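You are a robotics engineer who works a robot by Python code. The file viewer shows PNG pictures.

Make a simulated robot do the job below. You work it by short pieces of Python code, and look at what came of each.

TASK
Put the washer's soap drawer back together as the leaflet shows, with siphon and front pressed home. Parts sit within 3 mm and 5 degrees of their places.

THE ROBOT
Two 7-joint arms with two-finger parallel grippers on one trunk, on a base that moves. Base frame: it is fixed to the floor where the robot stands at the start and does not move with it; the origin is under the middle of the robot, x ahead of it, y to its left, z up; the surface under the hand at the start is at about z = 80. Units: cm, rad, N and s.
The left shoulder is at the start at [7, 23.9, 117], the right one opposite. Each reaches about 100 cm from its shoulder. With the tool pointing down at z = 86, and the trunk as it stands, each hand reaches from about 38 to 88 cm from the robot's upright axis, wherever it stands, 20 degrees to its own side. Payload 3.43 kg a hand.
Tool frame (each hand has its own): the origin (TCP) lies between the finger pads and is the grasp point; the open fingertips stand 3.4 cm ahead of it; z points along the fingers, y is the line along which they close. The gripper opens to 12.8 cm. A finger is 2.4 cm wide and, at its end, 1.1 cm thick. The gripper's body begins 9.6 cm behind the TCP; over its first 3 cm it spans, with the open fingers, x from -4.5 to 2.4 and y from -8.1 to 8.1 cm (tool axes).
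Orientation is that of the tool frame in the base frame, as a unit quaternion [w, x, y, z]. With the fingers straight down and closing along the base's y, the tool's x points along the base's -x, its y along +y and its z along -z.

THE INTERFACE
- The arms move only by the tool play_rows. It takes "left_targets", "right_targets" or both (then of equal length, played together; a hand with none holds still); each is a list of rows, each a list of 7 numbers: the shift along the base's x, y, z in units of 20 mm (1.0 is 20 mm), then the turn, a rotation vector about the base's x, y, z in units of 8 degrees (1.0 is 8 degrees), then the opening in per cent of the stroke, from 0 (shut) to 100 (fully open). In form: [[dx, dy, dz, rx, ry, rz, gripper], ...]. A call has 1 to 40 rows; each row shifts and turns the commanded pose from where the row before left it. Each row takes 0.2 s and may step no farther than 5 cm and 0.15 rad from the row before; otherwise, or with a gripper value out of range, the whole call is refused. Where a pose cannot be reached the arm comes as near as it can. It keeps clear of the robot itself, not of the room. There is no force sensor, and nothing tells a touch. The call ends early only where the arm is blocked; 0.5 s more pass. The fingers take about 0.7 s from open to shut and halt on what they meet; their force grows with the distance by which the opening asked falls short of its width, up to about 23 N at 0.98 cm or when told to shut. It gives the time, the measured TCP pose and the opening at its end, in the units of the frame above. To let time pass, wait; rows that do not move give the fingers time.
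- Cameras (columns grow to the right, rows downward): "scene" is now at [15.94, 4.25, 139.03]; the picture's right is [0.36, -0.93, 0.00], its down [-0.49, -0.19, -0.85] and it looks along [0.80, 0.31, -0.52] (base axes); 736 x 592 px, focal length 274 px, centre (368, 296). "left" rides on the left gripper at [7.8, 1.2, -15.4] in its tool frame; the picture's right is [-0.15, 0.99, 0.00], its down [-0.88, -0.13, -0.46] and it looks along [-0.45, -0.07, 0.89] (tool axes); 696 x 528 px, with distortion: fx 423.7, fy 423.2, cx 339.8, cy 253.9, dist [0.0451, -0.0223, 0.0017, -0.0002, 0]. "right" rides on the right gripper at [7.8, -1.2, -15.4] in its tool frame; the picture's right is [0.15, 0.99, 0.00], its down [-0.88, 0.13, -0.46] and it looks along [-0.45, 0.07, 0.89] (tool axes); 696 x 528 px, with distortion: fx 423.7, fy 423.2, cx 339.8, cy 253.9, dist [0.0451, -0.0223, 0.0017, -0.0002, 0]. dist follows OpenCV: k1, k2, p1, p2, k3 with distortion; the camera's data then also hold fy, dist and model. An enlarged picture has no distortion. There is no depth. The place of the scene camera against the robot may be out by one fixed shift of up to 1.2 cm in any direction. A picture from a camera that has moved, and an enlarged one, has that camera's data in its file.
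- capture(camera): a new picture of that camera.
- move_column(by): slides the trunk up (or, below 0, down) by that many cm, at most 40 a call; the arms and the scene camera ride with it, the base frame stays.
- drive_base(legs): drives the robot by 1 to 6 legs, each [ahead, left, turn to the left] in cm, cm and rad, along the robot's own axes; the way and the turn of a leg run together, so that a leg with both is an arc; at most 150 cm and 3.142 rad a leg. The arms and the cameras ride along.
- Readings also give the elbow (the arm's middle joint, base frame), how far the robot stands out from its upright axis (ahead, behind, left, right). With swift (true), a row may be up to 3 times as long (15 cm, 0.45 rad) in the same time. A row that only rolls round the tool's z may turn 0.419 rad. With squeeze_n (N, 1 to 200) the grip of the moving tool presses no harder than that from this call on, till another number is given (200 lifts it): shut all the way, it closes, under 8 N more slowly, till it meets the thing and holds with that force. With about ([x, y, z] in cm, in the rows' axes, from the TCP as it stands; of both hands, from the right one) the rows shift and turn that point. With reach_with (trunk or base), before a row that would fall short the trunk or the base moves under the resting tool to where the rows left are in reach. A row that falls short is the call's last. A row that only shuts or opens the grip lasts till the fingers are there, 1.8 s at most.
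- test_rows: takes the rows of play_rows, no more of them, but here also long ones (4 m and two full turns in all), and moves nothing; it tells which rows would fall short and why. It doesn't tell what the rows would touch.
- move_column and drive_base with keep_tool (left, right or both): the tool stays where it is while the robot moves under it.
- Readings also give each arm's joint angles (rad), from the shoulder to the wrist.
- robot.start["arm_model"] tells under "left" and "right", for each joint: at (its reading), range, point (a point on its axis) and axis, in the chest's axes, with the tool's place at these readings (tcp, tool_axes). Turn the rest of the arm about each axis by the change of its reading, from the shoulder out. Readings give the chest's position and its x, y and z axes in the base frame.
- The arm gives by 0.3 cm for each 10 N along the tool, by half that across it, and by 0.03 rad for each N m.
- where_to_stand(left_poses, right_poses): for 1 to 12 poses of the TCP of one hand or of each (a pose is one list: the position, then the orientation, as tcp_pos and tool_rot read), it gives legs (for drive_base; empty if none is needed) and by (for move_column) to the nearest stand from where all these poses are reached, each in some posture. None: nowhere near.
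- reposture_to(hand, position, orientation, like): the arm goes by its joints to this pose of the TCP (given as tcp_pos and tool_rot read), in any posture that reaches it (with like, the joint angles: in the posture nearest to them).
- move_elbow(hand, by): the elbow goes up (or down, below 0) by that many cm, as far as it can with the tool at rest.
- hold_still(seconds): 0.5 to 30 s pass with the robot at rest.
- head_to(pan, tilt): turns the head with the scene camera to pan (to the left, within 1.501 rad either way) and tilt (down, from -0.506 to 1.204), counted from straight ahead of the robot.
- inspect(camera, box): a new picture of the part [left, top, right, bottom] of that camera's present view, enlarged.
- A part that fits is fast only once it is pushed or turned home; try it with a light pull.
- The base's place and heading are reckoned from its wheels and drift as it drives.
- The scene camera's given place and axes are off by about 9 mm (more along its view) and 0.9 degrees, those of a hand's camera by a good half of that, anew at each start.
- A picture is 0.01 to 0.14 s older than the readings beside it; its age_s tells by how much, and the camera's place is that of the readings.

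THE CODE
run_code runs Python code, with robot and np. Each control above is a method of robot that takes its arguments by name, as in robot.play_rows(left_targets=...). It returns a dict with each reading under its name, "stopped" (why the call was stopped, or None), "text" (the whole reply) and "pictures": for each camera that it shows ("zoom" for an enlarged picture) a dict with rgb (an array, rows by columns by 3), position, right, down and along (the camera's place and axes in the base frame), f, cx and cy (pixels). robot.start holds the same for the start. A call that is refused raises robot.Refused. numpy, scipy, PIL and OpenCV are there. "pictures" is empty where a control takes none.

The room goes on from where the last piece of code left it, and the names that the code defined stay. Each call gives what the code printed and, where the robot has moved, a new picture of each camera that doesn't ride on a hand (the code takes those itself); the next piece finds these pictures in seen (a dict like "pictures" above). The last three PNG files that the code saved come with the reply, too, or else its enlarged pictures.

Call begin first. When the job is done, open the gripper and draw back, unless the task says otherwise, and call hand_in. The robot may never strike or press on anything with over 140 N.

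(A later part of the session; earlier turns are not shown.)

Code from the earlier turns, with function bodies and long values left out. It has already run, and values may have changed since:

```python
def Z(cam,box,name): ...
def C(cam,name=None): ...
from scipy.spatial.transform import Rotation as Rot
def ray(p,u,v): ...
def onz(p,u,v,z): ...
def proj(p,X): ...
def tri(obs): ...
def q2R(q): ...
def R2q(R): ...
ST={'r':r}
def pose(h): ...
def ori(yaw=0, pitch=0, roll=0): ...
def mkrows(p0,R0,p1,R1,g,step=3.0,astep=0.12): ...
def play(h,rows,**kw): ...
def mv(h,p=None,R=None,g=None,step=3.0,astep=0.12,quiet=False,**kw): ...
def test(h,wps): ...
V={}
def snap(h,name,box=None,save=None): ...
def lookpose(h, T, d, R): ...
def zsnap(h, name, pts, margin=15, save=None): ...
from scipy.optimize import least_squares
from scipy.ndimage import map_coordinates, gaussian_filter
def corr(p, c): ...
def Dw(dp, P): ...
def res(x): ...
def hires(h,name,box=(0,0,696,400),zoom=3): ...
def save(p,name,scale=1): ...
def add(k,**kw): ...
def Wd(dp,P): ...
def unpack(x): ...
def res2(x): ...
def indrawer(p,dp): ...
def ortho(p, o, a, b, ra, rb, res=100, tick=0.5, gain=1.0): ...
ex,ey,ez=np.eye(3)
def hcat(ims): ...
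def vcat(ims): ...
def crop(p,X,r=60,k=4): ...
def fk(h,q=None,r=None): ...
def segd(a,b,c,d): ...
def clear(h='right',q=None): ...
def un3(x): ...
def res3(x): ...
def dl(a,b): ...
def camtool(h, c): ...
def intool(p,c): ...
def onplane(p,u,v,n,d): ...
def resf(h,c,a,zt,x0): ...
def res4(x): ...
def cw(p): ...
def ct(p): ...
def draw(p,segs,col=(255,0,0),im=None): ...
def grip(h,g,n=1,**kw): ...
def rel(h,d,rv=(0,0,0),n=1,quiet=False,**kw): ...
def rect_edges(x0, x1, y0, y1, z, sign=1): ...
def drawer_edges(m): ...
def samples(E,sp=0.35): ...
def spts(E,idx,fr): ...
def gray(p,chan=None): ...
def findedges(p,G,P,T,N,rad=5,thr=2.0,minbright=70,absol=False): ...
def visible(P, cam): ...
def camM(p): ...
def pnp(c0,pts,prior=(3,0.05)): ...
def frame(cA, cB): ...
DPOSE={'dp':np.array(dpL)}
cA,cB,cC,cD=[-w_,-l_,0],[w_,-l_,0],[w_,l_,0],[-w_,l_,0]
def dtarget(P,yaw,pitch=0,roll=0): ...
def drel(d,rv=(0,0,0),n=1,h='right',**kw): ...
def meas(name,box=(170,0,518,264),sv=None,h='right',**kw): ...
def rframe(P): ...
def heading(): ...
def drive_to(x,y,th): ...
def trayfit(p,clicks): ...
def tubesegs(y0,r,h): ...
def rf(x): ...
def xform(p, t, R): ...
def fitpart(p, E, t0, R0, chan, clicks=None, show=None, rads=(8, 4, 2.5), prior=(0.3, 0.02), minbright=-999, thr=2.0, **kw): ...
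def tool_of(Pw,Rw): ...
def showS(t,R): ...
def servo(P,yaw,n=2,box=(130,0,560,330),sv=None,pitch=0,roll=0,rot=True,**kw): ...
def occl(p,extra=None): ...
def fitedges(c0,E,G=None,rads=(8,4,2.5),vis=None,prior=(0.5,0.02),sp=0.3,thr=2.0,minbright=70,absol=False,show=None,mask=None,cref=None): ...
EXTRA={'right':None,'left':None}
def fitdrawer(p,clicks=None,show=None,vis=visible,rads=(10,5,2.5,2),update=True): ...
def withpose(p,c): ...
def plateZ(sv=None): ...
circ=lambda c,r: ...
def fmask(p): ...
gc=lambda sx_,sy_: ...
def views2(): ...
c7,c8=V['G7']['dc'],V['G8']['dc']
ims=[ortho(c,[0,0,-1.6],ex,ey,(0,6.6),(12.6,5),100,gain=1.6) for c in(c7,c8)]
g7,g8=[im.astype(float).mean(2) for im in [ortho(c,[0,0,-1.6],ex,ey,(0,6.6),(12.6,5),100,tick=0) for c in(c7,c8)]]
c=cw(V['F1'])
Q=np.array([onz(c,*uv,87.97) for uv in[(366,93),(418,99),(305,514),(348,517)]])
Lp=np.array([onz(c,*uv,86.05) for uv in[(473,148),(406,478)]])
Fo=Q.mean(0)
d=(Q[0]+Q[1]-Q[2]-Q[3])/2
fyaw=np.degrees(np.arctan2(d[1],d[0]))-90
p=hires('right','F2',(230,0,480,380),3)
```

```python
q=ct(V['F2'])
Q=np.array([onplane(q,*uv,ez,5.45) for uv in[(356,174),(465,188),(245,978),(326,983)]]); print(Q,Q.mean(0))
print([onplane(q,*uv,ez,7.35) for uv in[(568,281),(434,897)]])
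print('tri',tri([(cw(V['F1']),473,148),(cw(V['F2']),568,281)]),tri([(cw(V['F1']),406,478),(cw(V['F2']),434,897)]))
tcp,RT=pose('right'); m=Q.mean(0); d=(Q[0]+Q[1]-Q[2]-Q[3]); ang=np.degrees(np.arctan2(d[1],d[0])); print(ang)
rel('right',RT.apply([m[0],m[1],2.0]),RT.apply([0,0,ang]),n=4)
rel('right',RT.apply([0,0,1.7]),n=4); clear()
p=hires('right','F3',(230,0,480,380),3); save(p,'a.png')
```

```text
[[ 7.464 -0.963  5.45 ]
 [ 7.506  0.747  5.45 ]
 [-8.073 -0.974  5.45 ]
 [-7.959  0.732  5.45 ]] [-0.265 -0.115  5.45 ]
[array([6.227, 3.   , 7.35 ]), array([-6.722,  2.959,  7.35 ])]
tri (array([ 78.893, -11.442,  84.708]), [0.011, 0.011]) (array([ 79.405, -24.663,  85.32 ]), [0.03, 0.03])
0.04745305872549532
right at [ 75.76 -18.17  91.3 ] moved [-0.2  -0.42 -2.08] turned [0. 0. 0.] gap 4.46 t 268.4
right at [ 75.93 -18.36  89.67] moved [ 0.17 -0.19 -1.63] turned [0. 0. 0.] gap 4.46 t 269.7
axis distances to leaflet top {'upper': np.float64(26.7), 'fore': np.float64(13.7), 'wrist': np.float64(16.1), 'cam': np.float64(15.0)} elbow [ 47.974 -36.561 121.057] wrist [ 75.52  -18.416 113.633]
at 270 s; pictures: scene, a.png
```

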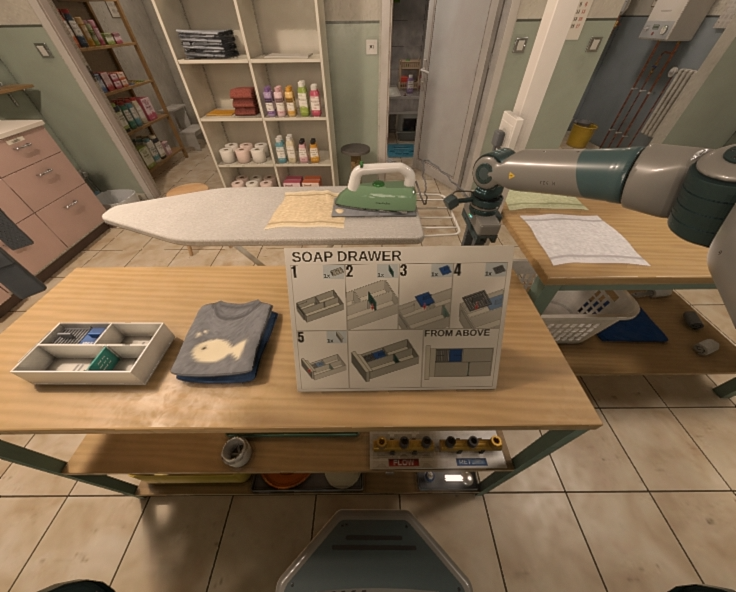

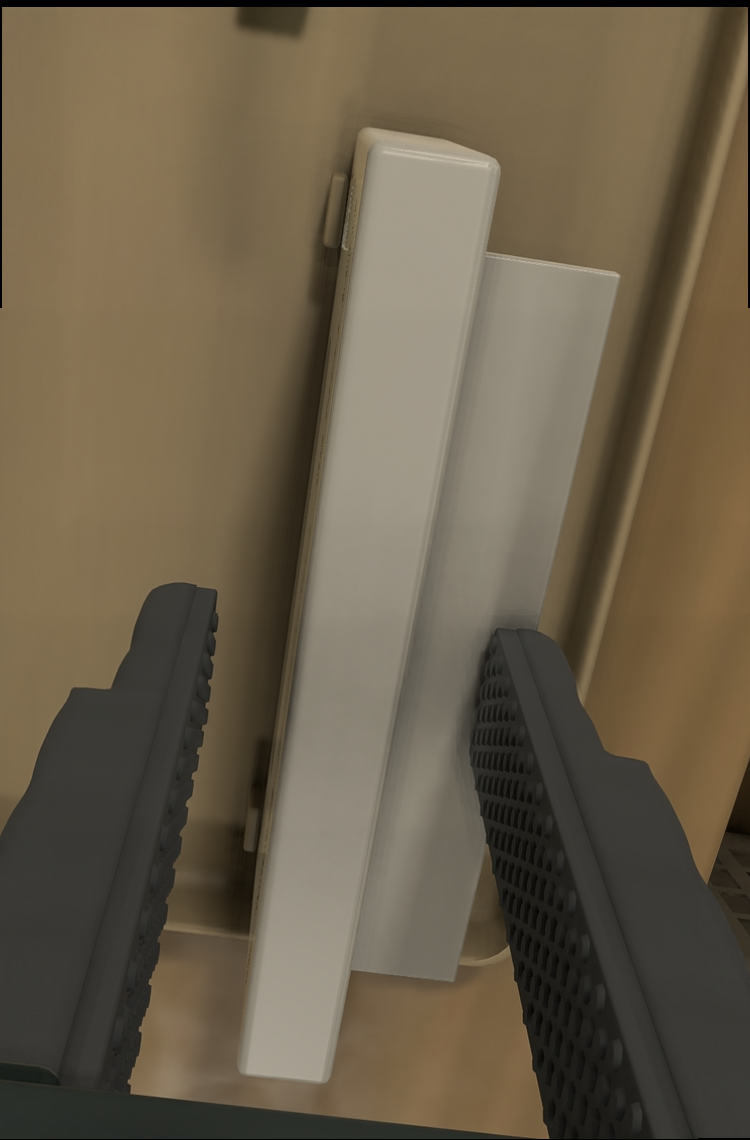

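```python
q=ct(V['F3'])
Lp=[onplane(q,*uv,ez,3.62) for uv in[(620,276),(454,981)]]; print(Lp,np.linalg.norm(Lp[0]-Lp[1]))
Q=np.array([onplane(q,*uv,ez,1.75) for uv in[(369,147),(501,165),(237,1077),(330,1084)]]); print(Q,Q.mean(0))
m=Q.mean(0); tcp,RT=pose('right')
rel('right',RT.apply([m[0],m[1],0]),n=2)
grip('right',19); grip('right',0,2)
rel('right',[0,0,2],n=6)
p=hires('right','F4',(230,0,480,380),3); save(p,'a.png')
```

```text
[array([6.737, 3.036, 3.62 ]), array([-6.186,  2.986,  3.62 ])] 12.923170994583224
[[ 7.947 -0.93   1.75 ]
 [ 7.979  0.777  1.75 ]
 [-7.511 -0.956  1.75 ]
 [-7.434  0.749  1.75 ]] [ 0.245 -0.09   1.75 ]
right at [ 75.86 -18.09  89.59] moved [-0.07  0.27 -0.08] turned [0. 0. 0.] gap 4.46 t 270.5
gap 2.47 t 271.2
gap 1.67 t 272.0
right at [ 75.96 -17.98  91.51] moved [-0.02 -0.04  1.84] turned [-0.004  0.162 -0.   ] gap 1.67 t 273.6
at 274 s; pictures: scene, a.png
```

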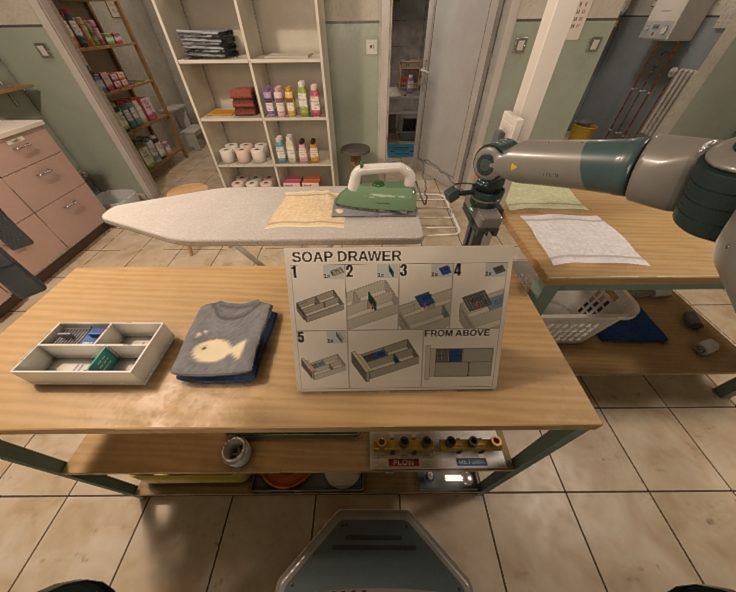

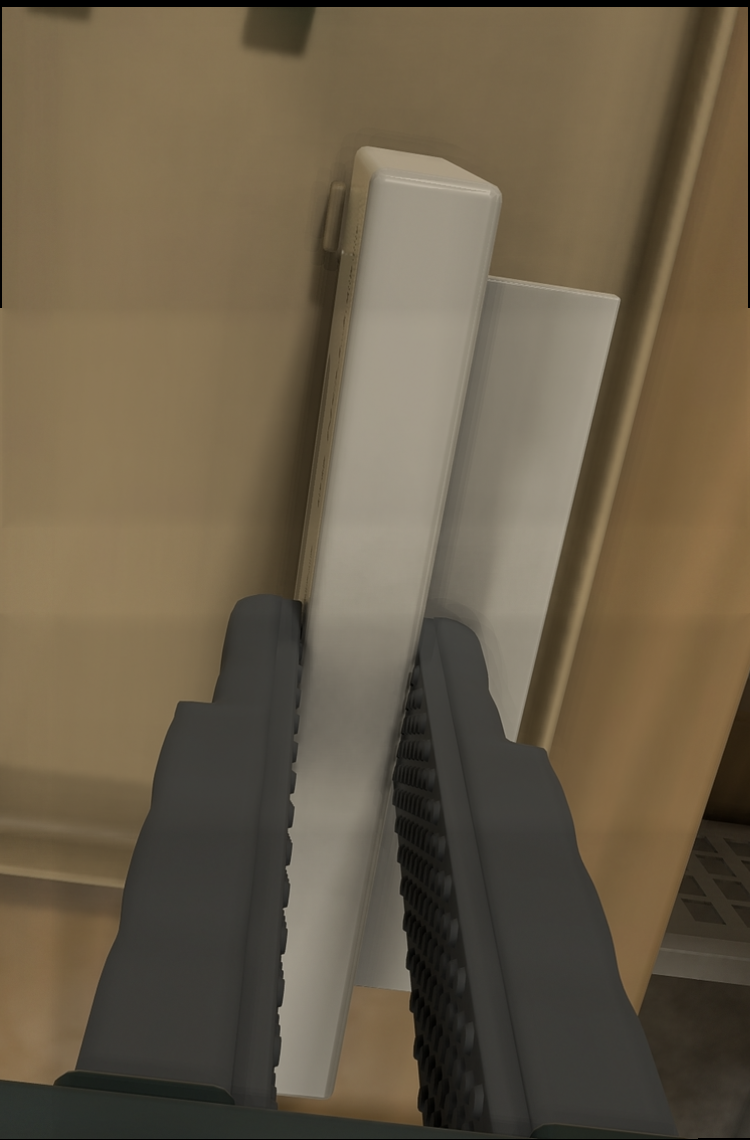

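```python
mv('right',[76,-18,100],None,step=2)
mv('right',[73,-18,121],ori(-87),step=2.5); clear()
mv('right',rframe([52,-14,121]),ori(-87),step=2.5)
drive_to(-4.4,76,0.065)
test('right',[(rframe([48,-4,112]),ori(-175)),(rframe([48,-4,112]),ori(-265))])
mv('right',rframe([48,-4,112]),ori(-175))
mv('right',rframe([48,-4,112]),ori(-265))
ps=C('scene'); tcp,RT=pose('right'); u,v=proj(ps,tcp+[0,0,-5])[0]
zs=Z('scene',[int(u-62),int(v-50),int(u+62),int(v+50)],'a.png')
```

```text
right at [ 75.92 -18.25  99.84] err [-0.08 -0.25 -0.16] rot err [0. 0. 0.] gap 1.67 t 275.2
right at [ 73.04 -17.7  121.07] err [0.04 0.3  0.07] rot err [ 0.162  0.004 -0.245] gap 1.67 t 277.6
axis distances to leaflet top {'upper': np.float64(36.9), 'fore': np.float64(35.1), 'wrist': np.float64(19.8), 'cam': np.float64(32.6)} elbow [ 44.33  -34.475 136.203] wrist [ 72.548 -18.017 144.918]
right at [ 53.51  -7.89 121.2 ] err [0.21  0.109 0.2  ] rot err [-0.166  0.158  0.162] gap 1.67 t 280.1
base [-5.09, 76.34, 0.057] None
every row is in reach
right at [ 42.91  74.87 112.15] err [-0.15  -0.211  0.15 ] rot err [-0.109 -0.119  0.044] gap 1.67 t 288.0
right at [ 43.14  75.05 111.97] err [ 0.08  -0.031 -0.03 ] rot err [-0.246  0.07   0.106] gap 1.67 t 292.0
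at 292 s; pictures: scene, a.png
```

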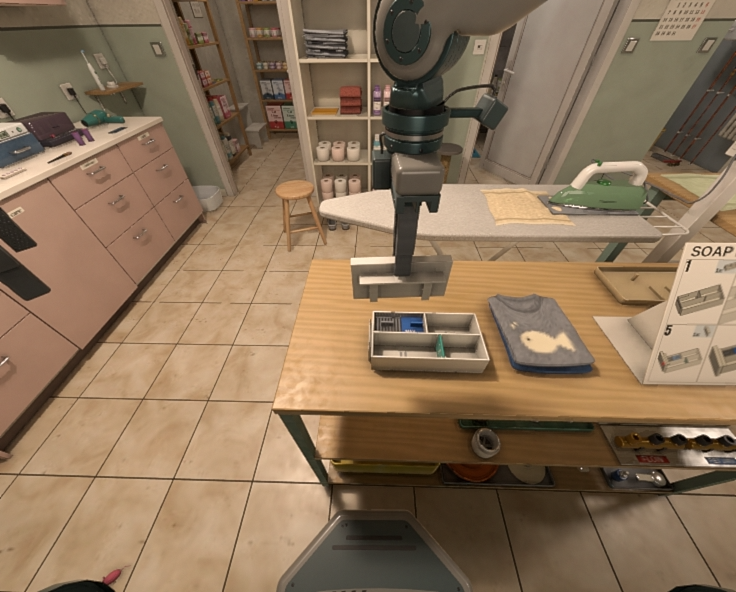

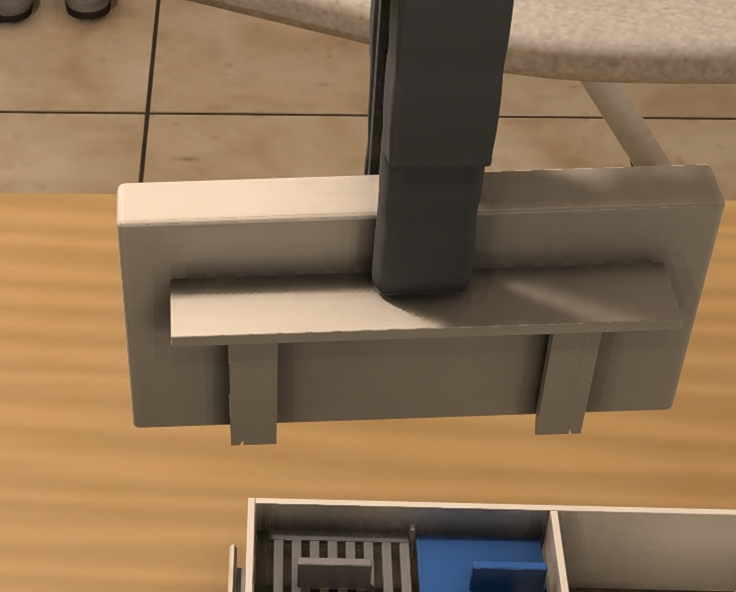

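```python
def fromaxes(z,x):
    z=np.array(z,float); z/=np.linalg.norm(z); x=np.array(x,float); x-=z*(x@z); x/=np.linalg.norm(x)
    return Rot.from_matrix(np.stack([x,np.cross(z,x),z],1))
mv('right',[43,74,112],ori(-175))
mv('right',[44,72,112],ori(-85))
test('right',[([44,72,108],ori(2)),([44,74,108],ori(2,0,-50))])
print(ori(2,0,-50).apply(ez),ori(2,0,50).apply(ez))
test('right',[([44,72,108],ori(2)),([44,74,108],ori(2,0,50))])
test('left',[([42,106,110],ori(-88,-20)),([43,98,108],ori(-88,-55))])
print(ST['r']['text'])
```

```text
right at [ 43.1   74.13 111.85] err [ 0.1   0.13 -0.15] rot err [ 0.334  0.244 -0.414] gap 1.67 t 295.4
right at [ 43.95  72.16 112.05] err [-0.05  0.16  0.05] rot err [-0.247  0.07   0.028] gap 1.67 t 298.8
every row is in reach
[-0.027  0.766 -0.643] [ 0.027 -0.766 -0.643]
every row is in reach
every row is in reach
time: 298.8
left_tcp_pos: [35.31, 125.35, 116.2]
left_tool_rot: [0.0, 0.35, 0.937, 0.002]
left_finger_gap: 12.79
left_joint angles: [-0.056, 2.143, 0.248, 1.981, 2.155, -1.492, -0.293]
left_elbow: [3.17, 136.15, 140.97]
right_tcp_pos: [43.95, 72.16, 112.05]
right_tool_rot: [0.001, 0.675, 0.737, -0.002]
right_finger_gap: 1.67
right_joint angles: [2.096, 0.461, -1.7, 1.965, -1.098, 1.501, -0.147]
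right_elbow: [38.42, 38.47, 137.08]
right joints allow a turn about the tool's z of: [3.84, -2.967]
trunk travel left (down, up): [-65.2, 28.8]
robot x, y, heading: [-5.09, 76.34, 0.057]
stands out: [55.4, 29.9, 68.4, 46.7]
chest position: [-4.87, 76.49, 117.07]
chest axes: [[0.9985, 0.0551, -0.0032], [-0.0551, 0.9985, -0.0013], [0.0031, 0.0014, 1.0]]
head pan, tilt: [0.002, 0.798]
at 299 s; pictures: scene
```

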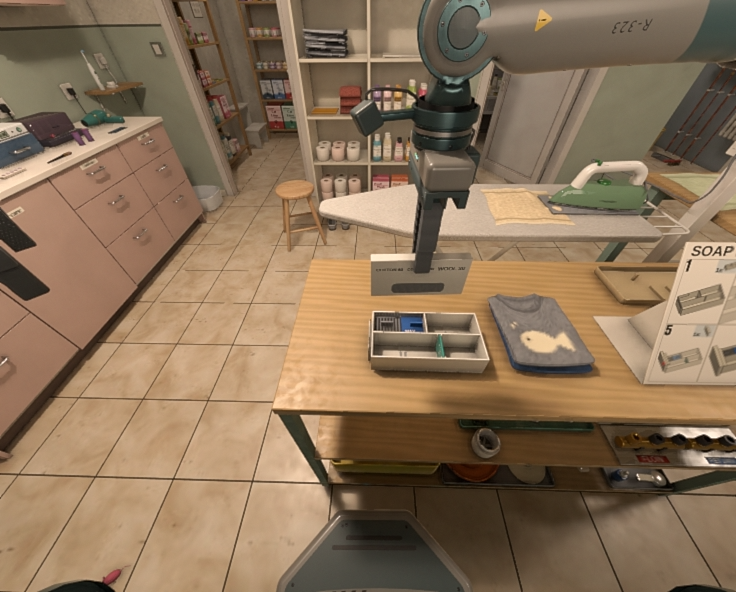

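```python
mv('right',[44,72,110],ori(2),astep=0.1)
mv('right',[44,74,108],ori(2,0,-50),astep=0.08)
mv('left',[42,106,110],ori(-88,-20))
mv('left',[43.5,93,104],ori(-88,-55))
p=hires('left','FB',(180,120,520,370),3); save(p,'a.png'); FBpose=pose('right')
```

```text
right at [ 43.69  71.97 109.99] err [-0.31 -0.03 -0.01] rot err [-0.121  0.342  0.177] gap 1.67 t 302.6
right at [ 44.14  73.75 107.98] err [ 0.14 -0.25 -0.02] rot err [0.31  0.061 0.049] gap 1.67 t 305.4
left at [ 42.07 106.17 109.97] err [ 0.07  0.17 -0.03] rot err [-0.028 -0.127  0.079] gap 12.79 t 307.7
left at [ 43.35  92.68 104.27] err [-0.15 -0.32  0.27] rot err [ 0.094 -0.     0.102] gap 12.79 t 309.6
at 310 s; pictures: scene, a.png
```

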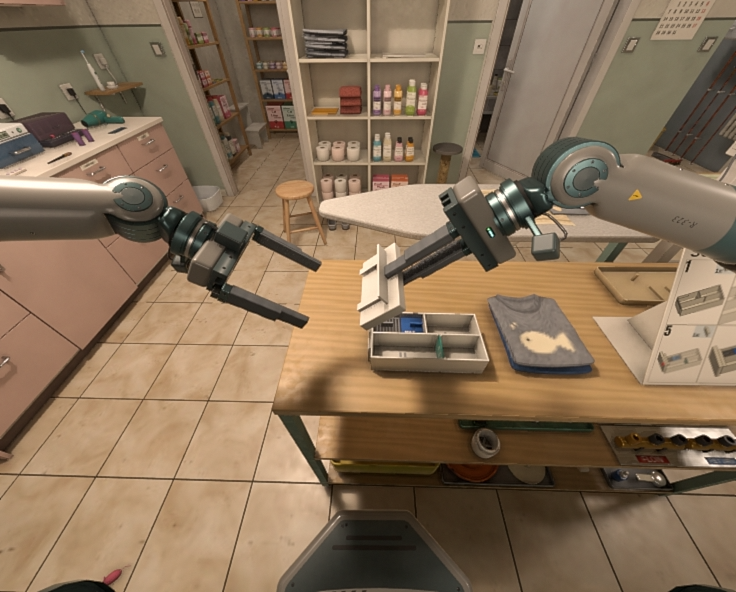

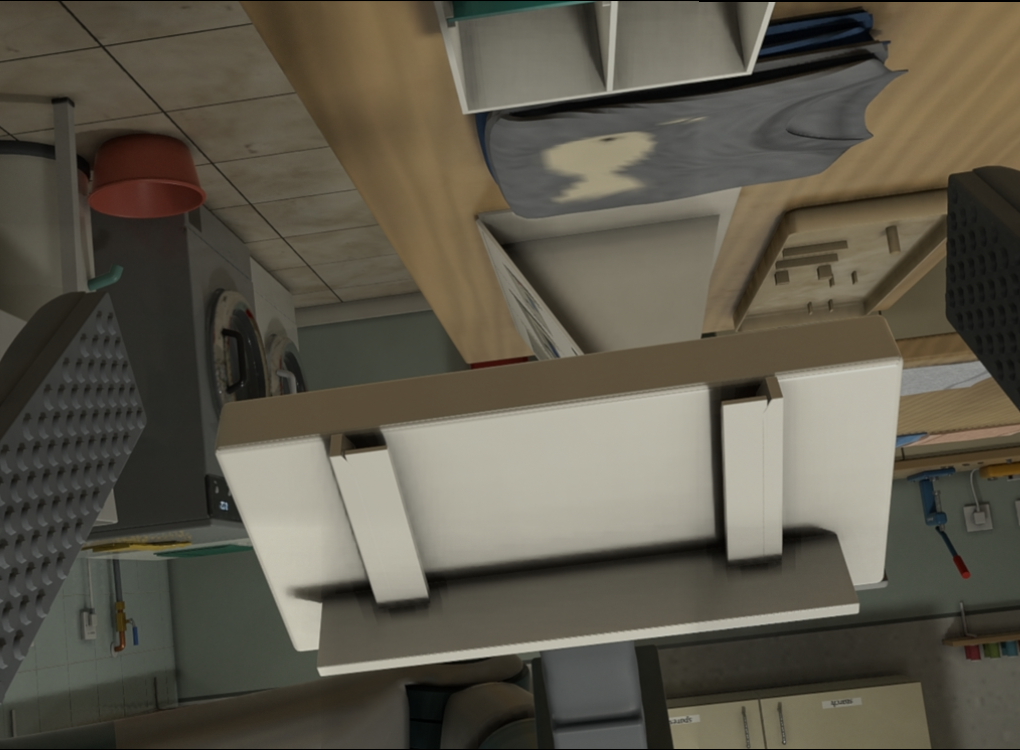

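```python
z1=snap('left','FBa',[275,235,345,290],save='a.png')
z2=snap('left','FBb',[395,220,465,275],save='b.png')
mv('left',[43.5,92,99],ori(-88,-75))
p=hires('left','FC',(180,120,520,370),3); save(p,'c.png'); FCpose=pose('right')
```

```text
left at [ 43.47  92.51 102.05] err [-0.03  0.51  3.05] rot err [12.062  0.555 -0.21 ] gap 12.79 t 310.6
at 311 s; pictures: scene, a.png, b.png, c.png
```

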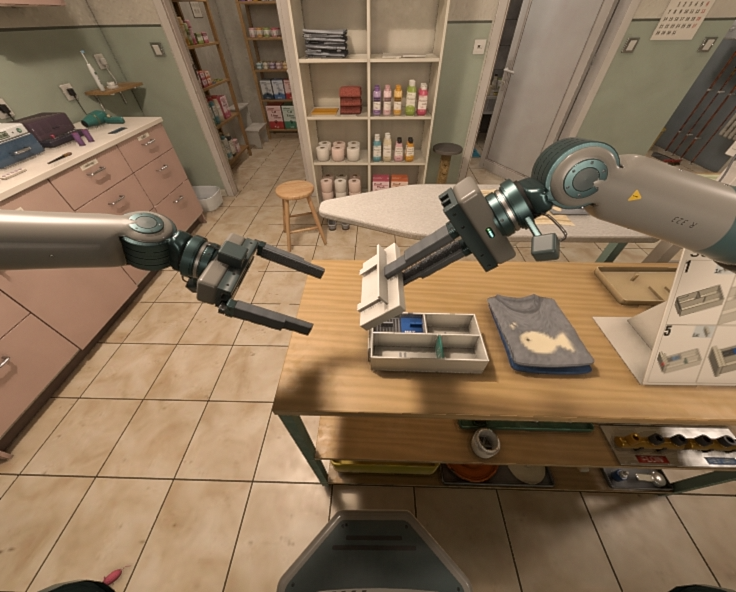

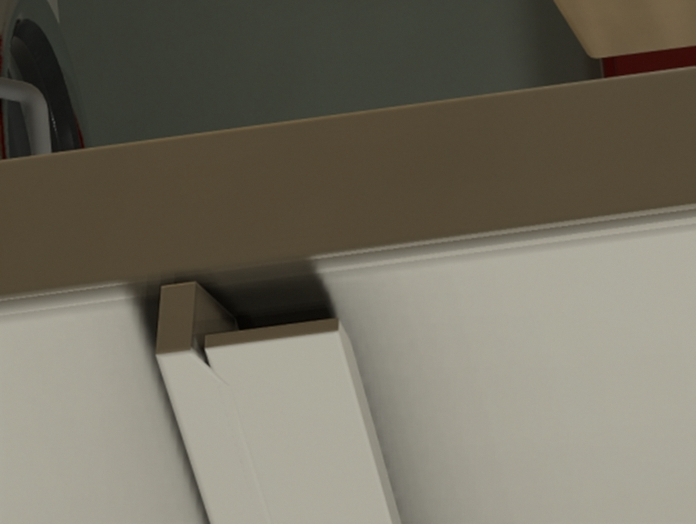

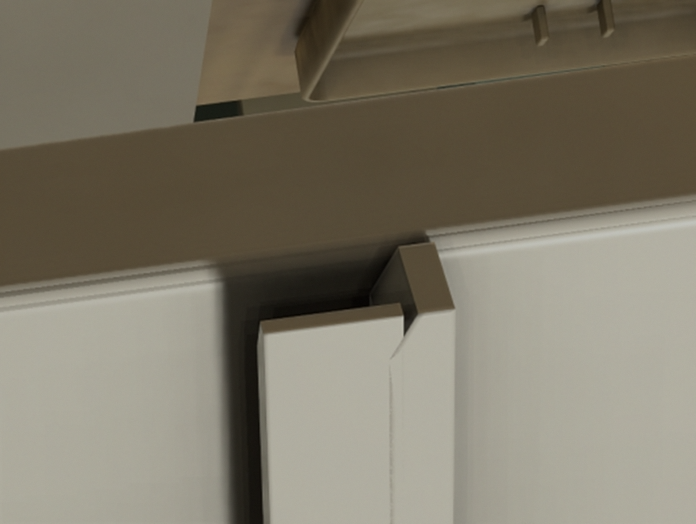

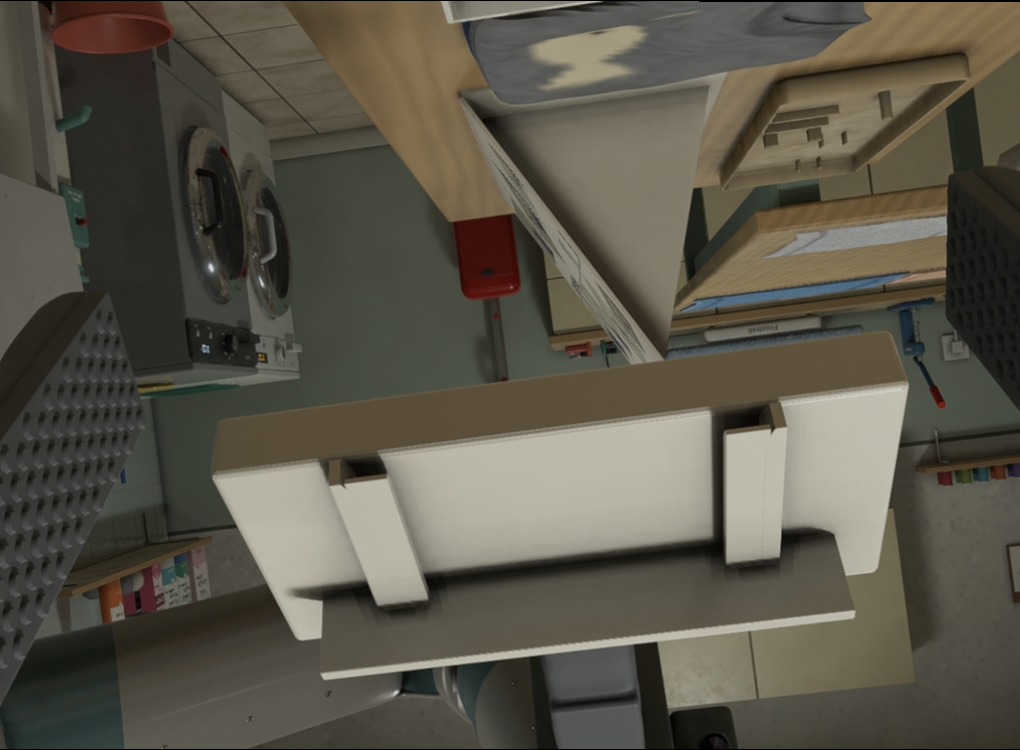

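```python
names=['lipx','lipy','lipu','chx','chy','chb','hookx','px','pb']
def fpts(m):
    lipx,lipy,lipu,chx,chy,chb,hookx,px,pb=m
    L=[(lipx,lipy,lipu),(lipx,lipy,3.6),(lipx,0.85,lipu),(chx,chy,chb),(chx,0.85,chb),(hookx,chy,chb),(chx,chy,lipu),(px,0.85,pb),(px,-0.85,pb)]
    return np.array([[s_*x,y,z] for x,y,z in L for s_ in(1,-1)])
UB=np.array([(317,669),(859,605),(320,676),(859,612),(323,601),(836,533),(331,457),(783,397),(332,435),(776,378),(386,448),(722,403),(378,603),(781,553),(217,449),(902,358),(223,405),(884,316)],float)
UC=np.array([(320,674),(854,612),(323,680),(854,618),(324,598),(833,535),(330,486),(786,427),(330,461),(779,401),(386,476),(724,433),(378,605),(779,556),(213,476),(907,381),(218,423),(891,332)],float)
cB_=xform(cw(V['FB']),*FBpose); cC_=xform(cw(V['FC']),*FCpose)
w=np.r_[np.ones(14),0.3*np.ones(4)][:,None]
def rf(x):
    P=fpts(x[:9]); return np.r_[((proj(corr(cB_,x[9:15]),P)-UB)*w).ravel(),((proj(corr(cC_,x[15:21]),P)-UC)*w).ravel(),(x[0]-6.465)*100,x[9:12]/0.5,x[15:18]/0.5,x[12:15]/0.005,x[18:21]/0.005]
so=least_squares(rf,np.r_[6.46,3.1,3.85,4.9,1.55,9.2,3.7,7.7,9.3,np.zeros(12)])
print(dict(zip(names,so.x[:9].round(3))),so.x[9:],np.abs(so.fun[:72]).max(),np.sqrt(np.mean(so.fun[:72]**2)))
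FM=dict(zip(names,so.x[:9])); cB2=corr(cB_,so.x[9:15])
za,zb=withpose(V['FBa'],cB2),withpose(V['FBb'],cB2)
save(hcat([ortho(za,[0,0,FM['chb']],ex,ey,(5.5,3),(0.4,2),200,tick=0.25,gain=1.5),ortho(zb,[0,0,FM['chb']],ex,ey,(-3,-5.5),(0.4,2),200,tick=0.25,gain=1.5)]),'a.png')
q=ct(V['F4'])
print([onplane(q,*uv,ez,3.57) for uv in[(620,299),(488,279),(356,985)]],[onplane(q,*uv,ez,1.72) for uv in[(370,174),(503,191),(333,1098)]])
```

```text
{'lipx': np.float64(6.467), 'lipy': np.float64(3.114), 'lipu': np.float64(3.884), 'chx': np.float64(4.998), 'chy': np.float64(1.401), 'chb': np.float64(9.234), 'hookx': np.float64(3.708), 'px': np.float64(7.715), 'pb': np.float64(9.275)} [ 0.142 -0.253  0.329  0.004 -0.003  0.007  0.258 -0.083  0.189  0.002 -0.006  0.004] 5.1046091103478375 1.445918761826212
[array([6.43 , 3.102, 3.57 ]), array([6.429, 1.119, 3.57 ]), array([-6.511,  1.122,  3.57 ])] [array([ 7.641, -0.87 ,  1.72 ]), array([7.685, 0.86 , 1.72 ]), array([-7.73 ,  0.847,  1.72 ])]
at 311 s; pictures: a.png
```

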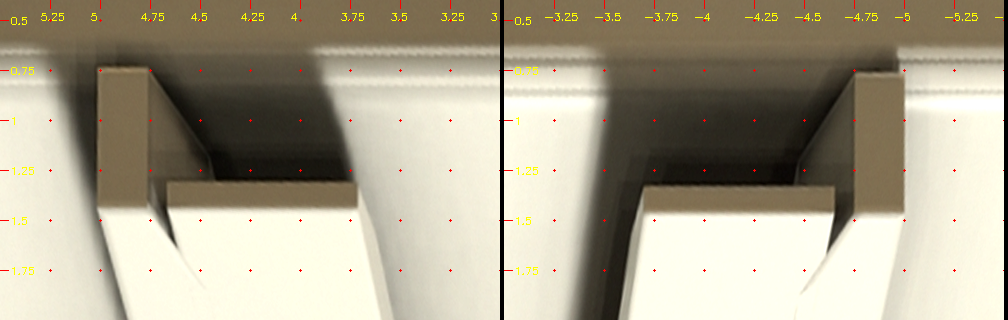

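```python
mv('left',[43,104,108],ori(-88,-45))
mv('left',[40,114,110],ori(-70,-10))
mv('right',[44,73,110],ori(2),astep=0.08)
mv('right',[45,76,108],ori(-88),astep=0.1)
mv('right',[46,80,103],ori(-178),astep=0.1)
p=hires('right','F5',(230,0,696,330),2); save(p,'a.png')
```

```text
left at [ 43.15 104.25 108.19] err [0.15 0.25 0.19] rot err [-0.107 -0.125  0.245] gap 12.79 t 312.2
left at [ 40.11 113.81 109.75] err [ 0.11 -0.19 -0.25] rot err [ 0.214 -0.083  0.114] gap 12.79 t 314.1
right at [ 44.    73.22 110.13] err [0.   0.22 0.13] rot err [0.113 0.117 0.177] gap 1.67 t 316.9
right at [ 44.91  75.98 107.93] err [-0.09 -0.02 -0.07] rot err [0.077 0.244 0.107] gap 1.67 t 320.7
right at [ 46.07  79.83 103.03] err [ 0.07 -0.17  0.03] rot err [-0.464  0.336  0.062] gap 1.67 t 324.4
at 324 s; pictures: scene, a.png
```

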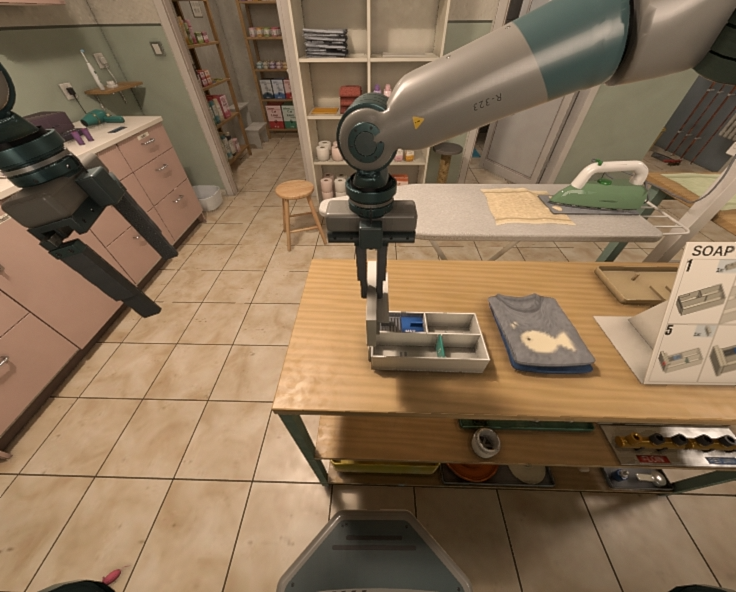

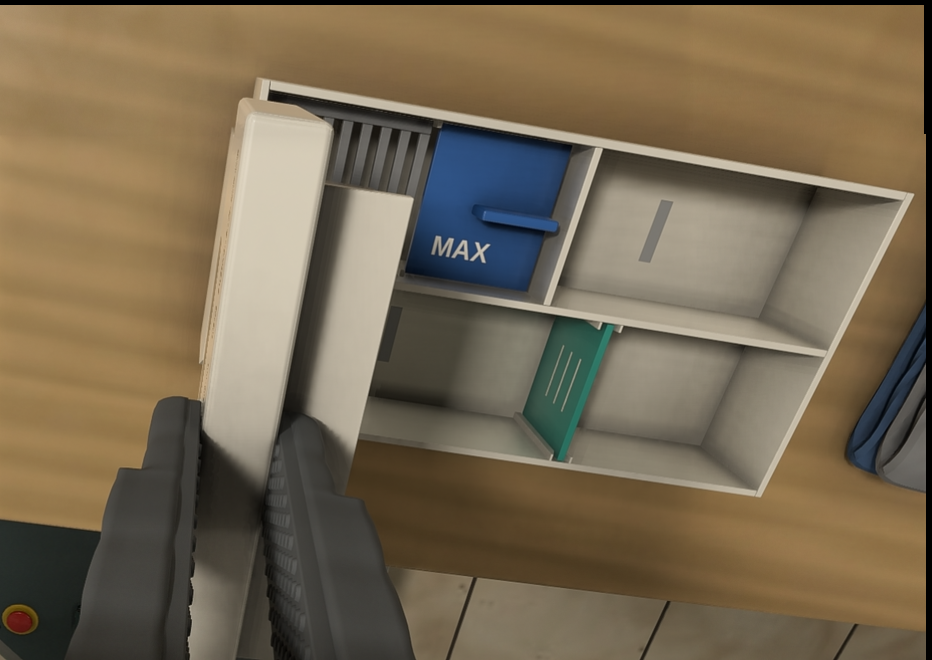

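```python
EXTRA['right']=[[[x,y,z] for x in(-7.8,7.8) for y in(-0.9,0.9) for z in(1.7,9.3)],[[x,y,z] for x in(-6.5,6.5) for y in(0.8,3.15) for z in(3.55,3.9)],[[x,y,z] for x in(-5,5) for y in(0.8,1.6) for z in(3.9,9.3)]]
c=fitdrawer(V['F5'],[(cA,(760,497)),(cB,(914,194)),(cC,(260,78)),([0.29,-0.14,0],(548,304)),([4.513,-6.24,-5.03],(673,202))])
FB=(280,0,696,315)
mv('right',*dtarget([0.03,14.15,12.5],-180),step=1.5); p=meas('m',box=FB)
p=servo([0.03,14.15,10.2],-180,n=4,box=FB,show='a.png')
def sidez(sv,z=1):
    ps=C('scene'); u,v=proj(ps,Dw(DPOSE['dp'],[-5,12.5,z]))[0]
    return Z('scene',[int(u-40),int(v-38),int(u+40),int(v+26)],sv)
sidez('b.png')
```

```text
pnp residual 1.97
  edges 498, inliers 498, median 0.25 px
  drawer in base [48.169 67.482 85.596] yaw 1.01 tilt -0.07 0.11 | tool in drawer [-1.742 12.455 17.33 ] [-179.14     0.311   -0.502]
right at [47.93 81.65 97.93] err [-0.02   0.02  -0.188] rot err [ 0.117 -0.228  0.02 ] gap 1.67 t 326.0
  edges 422, inliers 421, median 0.01 px
  drawer in base [48.081 67.628 85.368] yaw 1.17 tilt -0.09 -0.06 | tool in drawer [ 0.051 14.217 12.412] [179.752  -0.335   0.292]
  edges 344, inliers 344, median 0.02 px
  drawer in base [47.932 67.504 85.517] yaw 1.07 tilt -0.04 -0.10 | tool in drawer [ 0.202 14.108 10.14 ] [179.798  -0.125   0.169]
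at 327 s; pictures: scene, a.png, b.png
```

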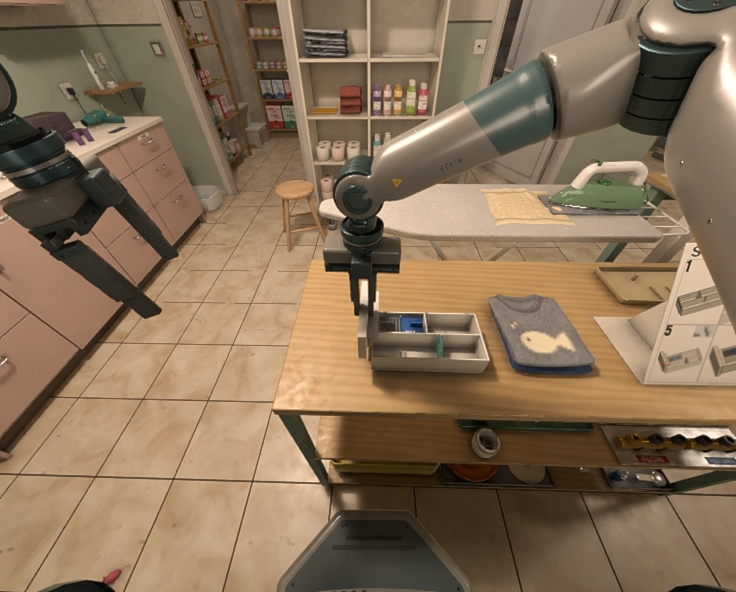

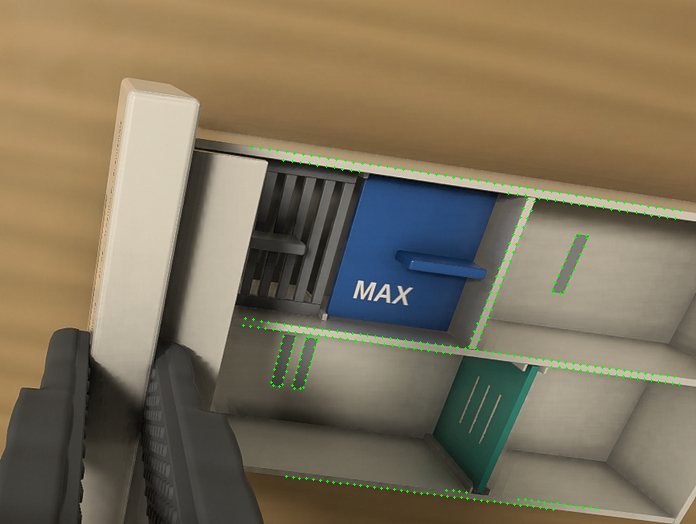

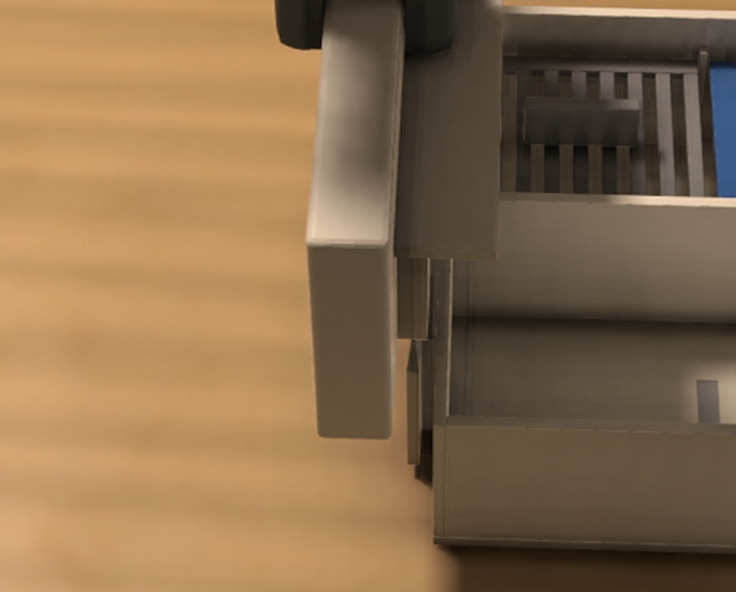

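```python
p=servo([0.03,14.13,9.5],-180,n=3,box=FB)
p=servo([0.03,14.13,9.4],-180,n=1,box=FB,rot=False)
p=servo([0.03,14.11,8.5],-180,n=4,box=FB,rot=False,sv='a.png')
sidez('b.png')
```

```text
edges 344, inliers 344, median 0.01 px
  drawer in base [47.975 67.639 85.539] yaw 1.13 tilt 0.03 -0.02 | tool in drawer [ 0.052 14.22   9.69 ] [179.799   0.416  -0.399]
  edges 339, inliers 337, median 0.02 px
  drawer in base [47.996 67.486 85.481] yaw 1.14 tilt 0.01 -0.09 | tool in drawer [ 0.024 14.103  9.34 ] [179.799   0.438  -0.426]
  edges 311, inliers 311, median 0.02 px
  drawer in base [47.972 67.667 85.445] yaw 1.12 tilt -0.05 -0.04 | tool in drawer [-0.047 14.066  8.525] [179.791   0.385  -0.407]
at 330 s; pictures: scene, a.png, b.png
```

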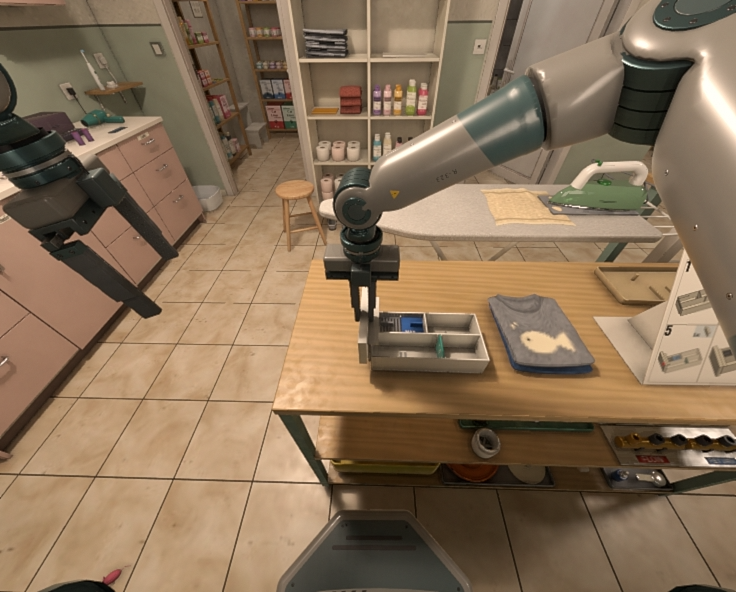

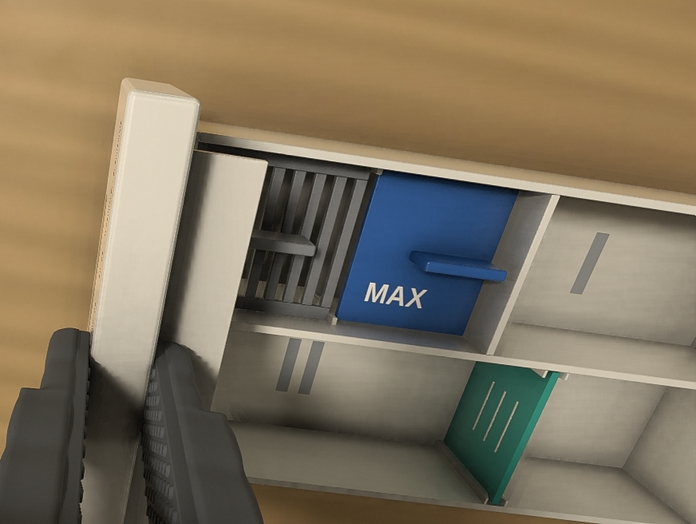

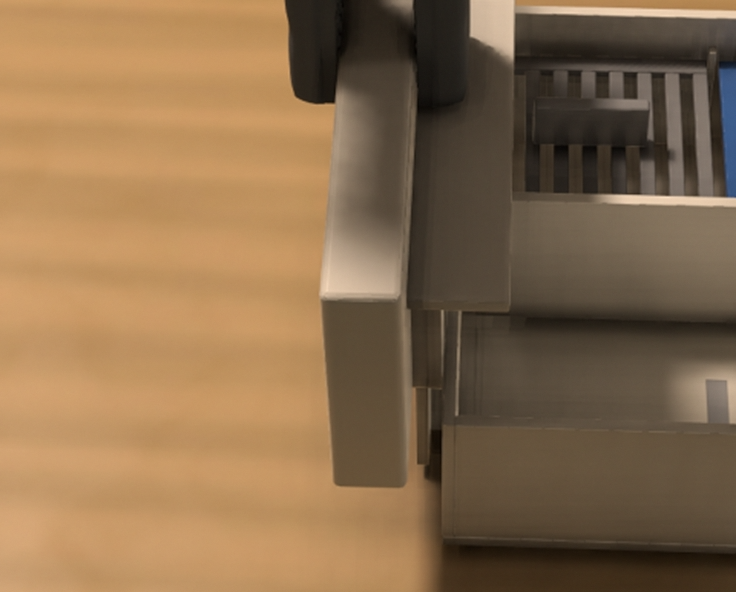

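```python
def servo2(P,n,k=0.6,**kw):
    tt,RT=V['m']['td']; rv=k*np.degrees((ori(-180)*RT.inv()).as_rotvec()); d=np.array(P)-tt; d[:2]*=k
    drel(d,rv,n=n); return meas('m',box=FB,**kw)
p=servo2([0.03,14.03,7.2],4)
p=servo2([0.03,14.03,6.0],4)
p=servo2([0.03,14.03,4.9],4,sv='a.png')
sidez('b.png')
```

```text
right at [47.76 81.48 92.79] moved [ 0.12 -0.04 -1.29] turned [ 0.348 -0.339  0.459] gap 1.67 t 331.3
  edges 258, inliers 258, median 0.00 px
  drawer in base [48.003 67.487 85.376] yaw 1.23 tilt 0.02 -0.07 | tool in drawer [ 0.008 13.994  7.186] [-179.783    0.047    0.041]
right at [47.92 81.65 91.39] moved [ 0.16  0.17 -1.4 ] turned [-0.115 -0.002 -0.115] gap 1.67 t 333.4
  edges 249, inliers 249, median 0.01 px
  drawer in base [48.113 67.562 85.327] yaw 0.99 tilt -0.11 0.03 | tool in drawer [ 0.017 14.045  5.947] [-179.677    0.072   -0.03 ]
right at [47.99 81.71 90.49] moved [ 0.07  0.06 -0.9 ] turned [ 0.113  0.116 -0.115] gap 1.67 t 334.5
  edges 241, inliers 241, median 0.01 px
  drawer in base [48.172 67.745 85.41 ] yaw 1.07 tilt -0.02 -0.06 | tool in drawer [ 0.028 14.076  4.957] [-179.996    0.125   -0.088]
at 335 s; pictures: scene, a.png, b.png
```

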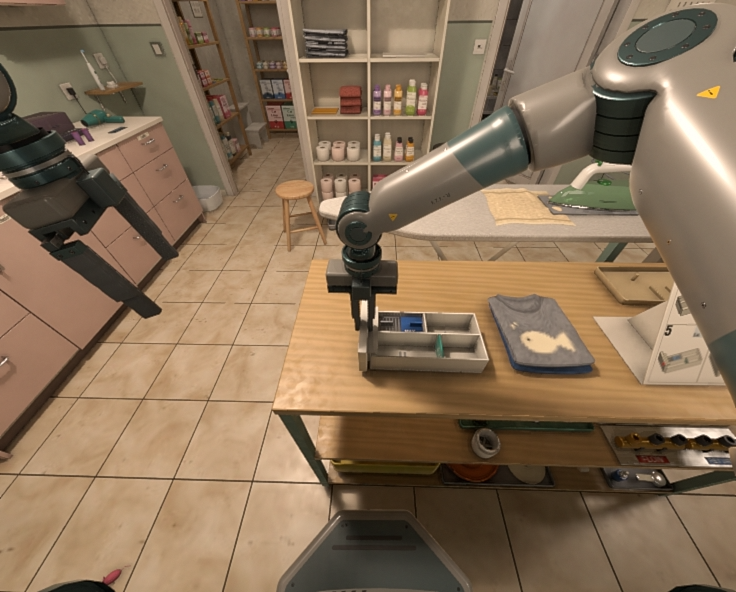

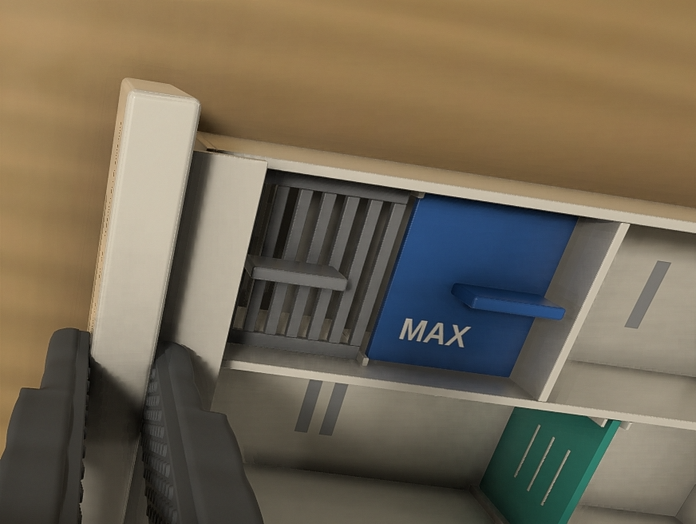

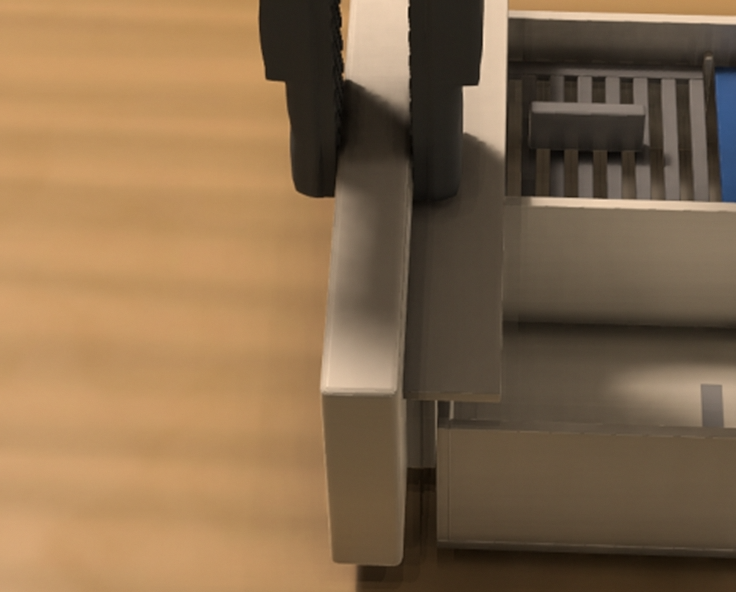

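```python
cmd=4.95
for i in range(6):
    drel([0,0,-0.3],n=2,quiet=True); cmd-=0.3; print('commanded Z %.2f'%cmd); p=meas('m',box=FB,sv='a.png')
sidez('b.png')
```

```text
commanded Z 4.65
  edges 238, inliers 238, median 0.02 px
  drawer in base [48.066 67.655 85.362] yaw 0.95 tilt -0.10 -0.05 | tool in drawer [-0.016 14.055  4.674] [179.987   0.07   -0.025]
commanded Z 4.35
  edges 230, inliers 230, median 0.02 px
  drawer in base [48.044 67.621 85.433] yaw 1.04 tilt -0.08 -0.06 | tool in drawer [-0.065 13.99   4.41 ] [179.903   0.004   0.032]
commanded Z 4.05
  edges 233, inliers 233, median 0.02 px
  drawer in base [48.083 67.766 85.446] yaw 1.13 tilt -0.06 -0.07 | tool in drawer [ 0.039 14.067  4.108] [179.875   0.181  -0.095]
commanded Z 3.75
  edges 224, inliers 224, median 0.02 px
  drawer in base [48.033 67.657 85.471] yaw 1.24 tilt -0.04 -0.06 | tool in drawer [ 0.002 14.047  3.872] [179.887   0.254  -0.048]
commanded Z 3.45
  edges 221, inliers 221, median 0.02 px
  drawer in base [48.024 67.67  85.48 ] yaw 1.24 tilt -0.11 -0.04 | tool in drawer [ 0.015 14.038  3.851] [179.883   0.346  -0.069]
commanded Z 3.15
  edges 224, inliers 224, median 0.02 px
  drawer in base [48.023 67.67  85.48 ] yaw 1.22 tilt -0.10 -0.04 | tool in drawer [ 0.014 14.034  3.849] [179.888   0.336  -0.051]
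at 339 s; pictures: scene, a.png, b.png
```

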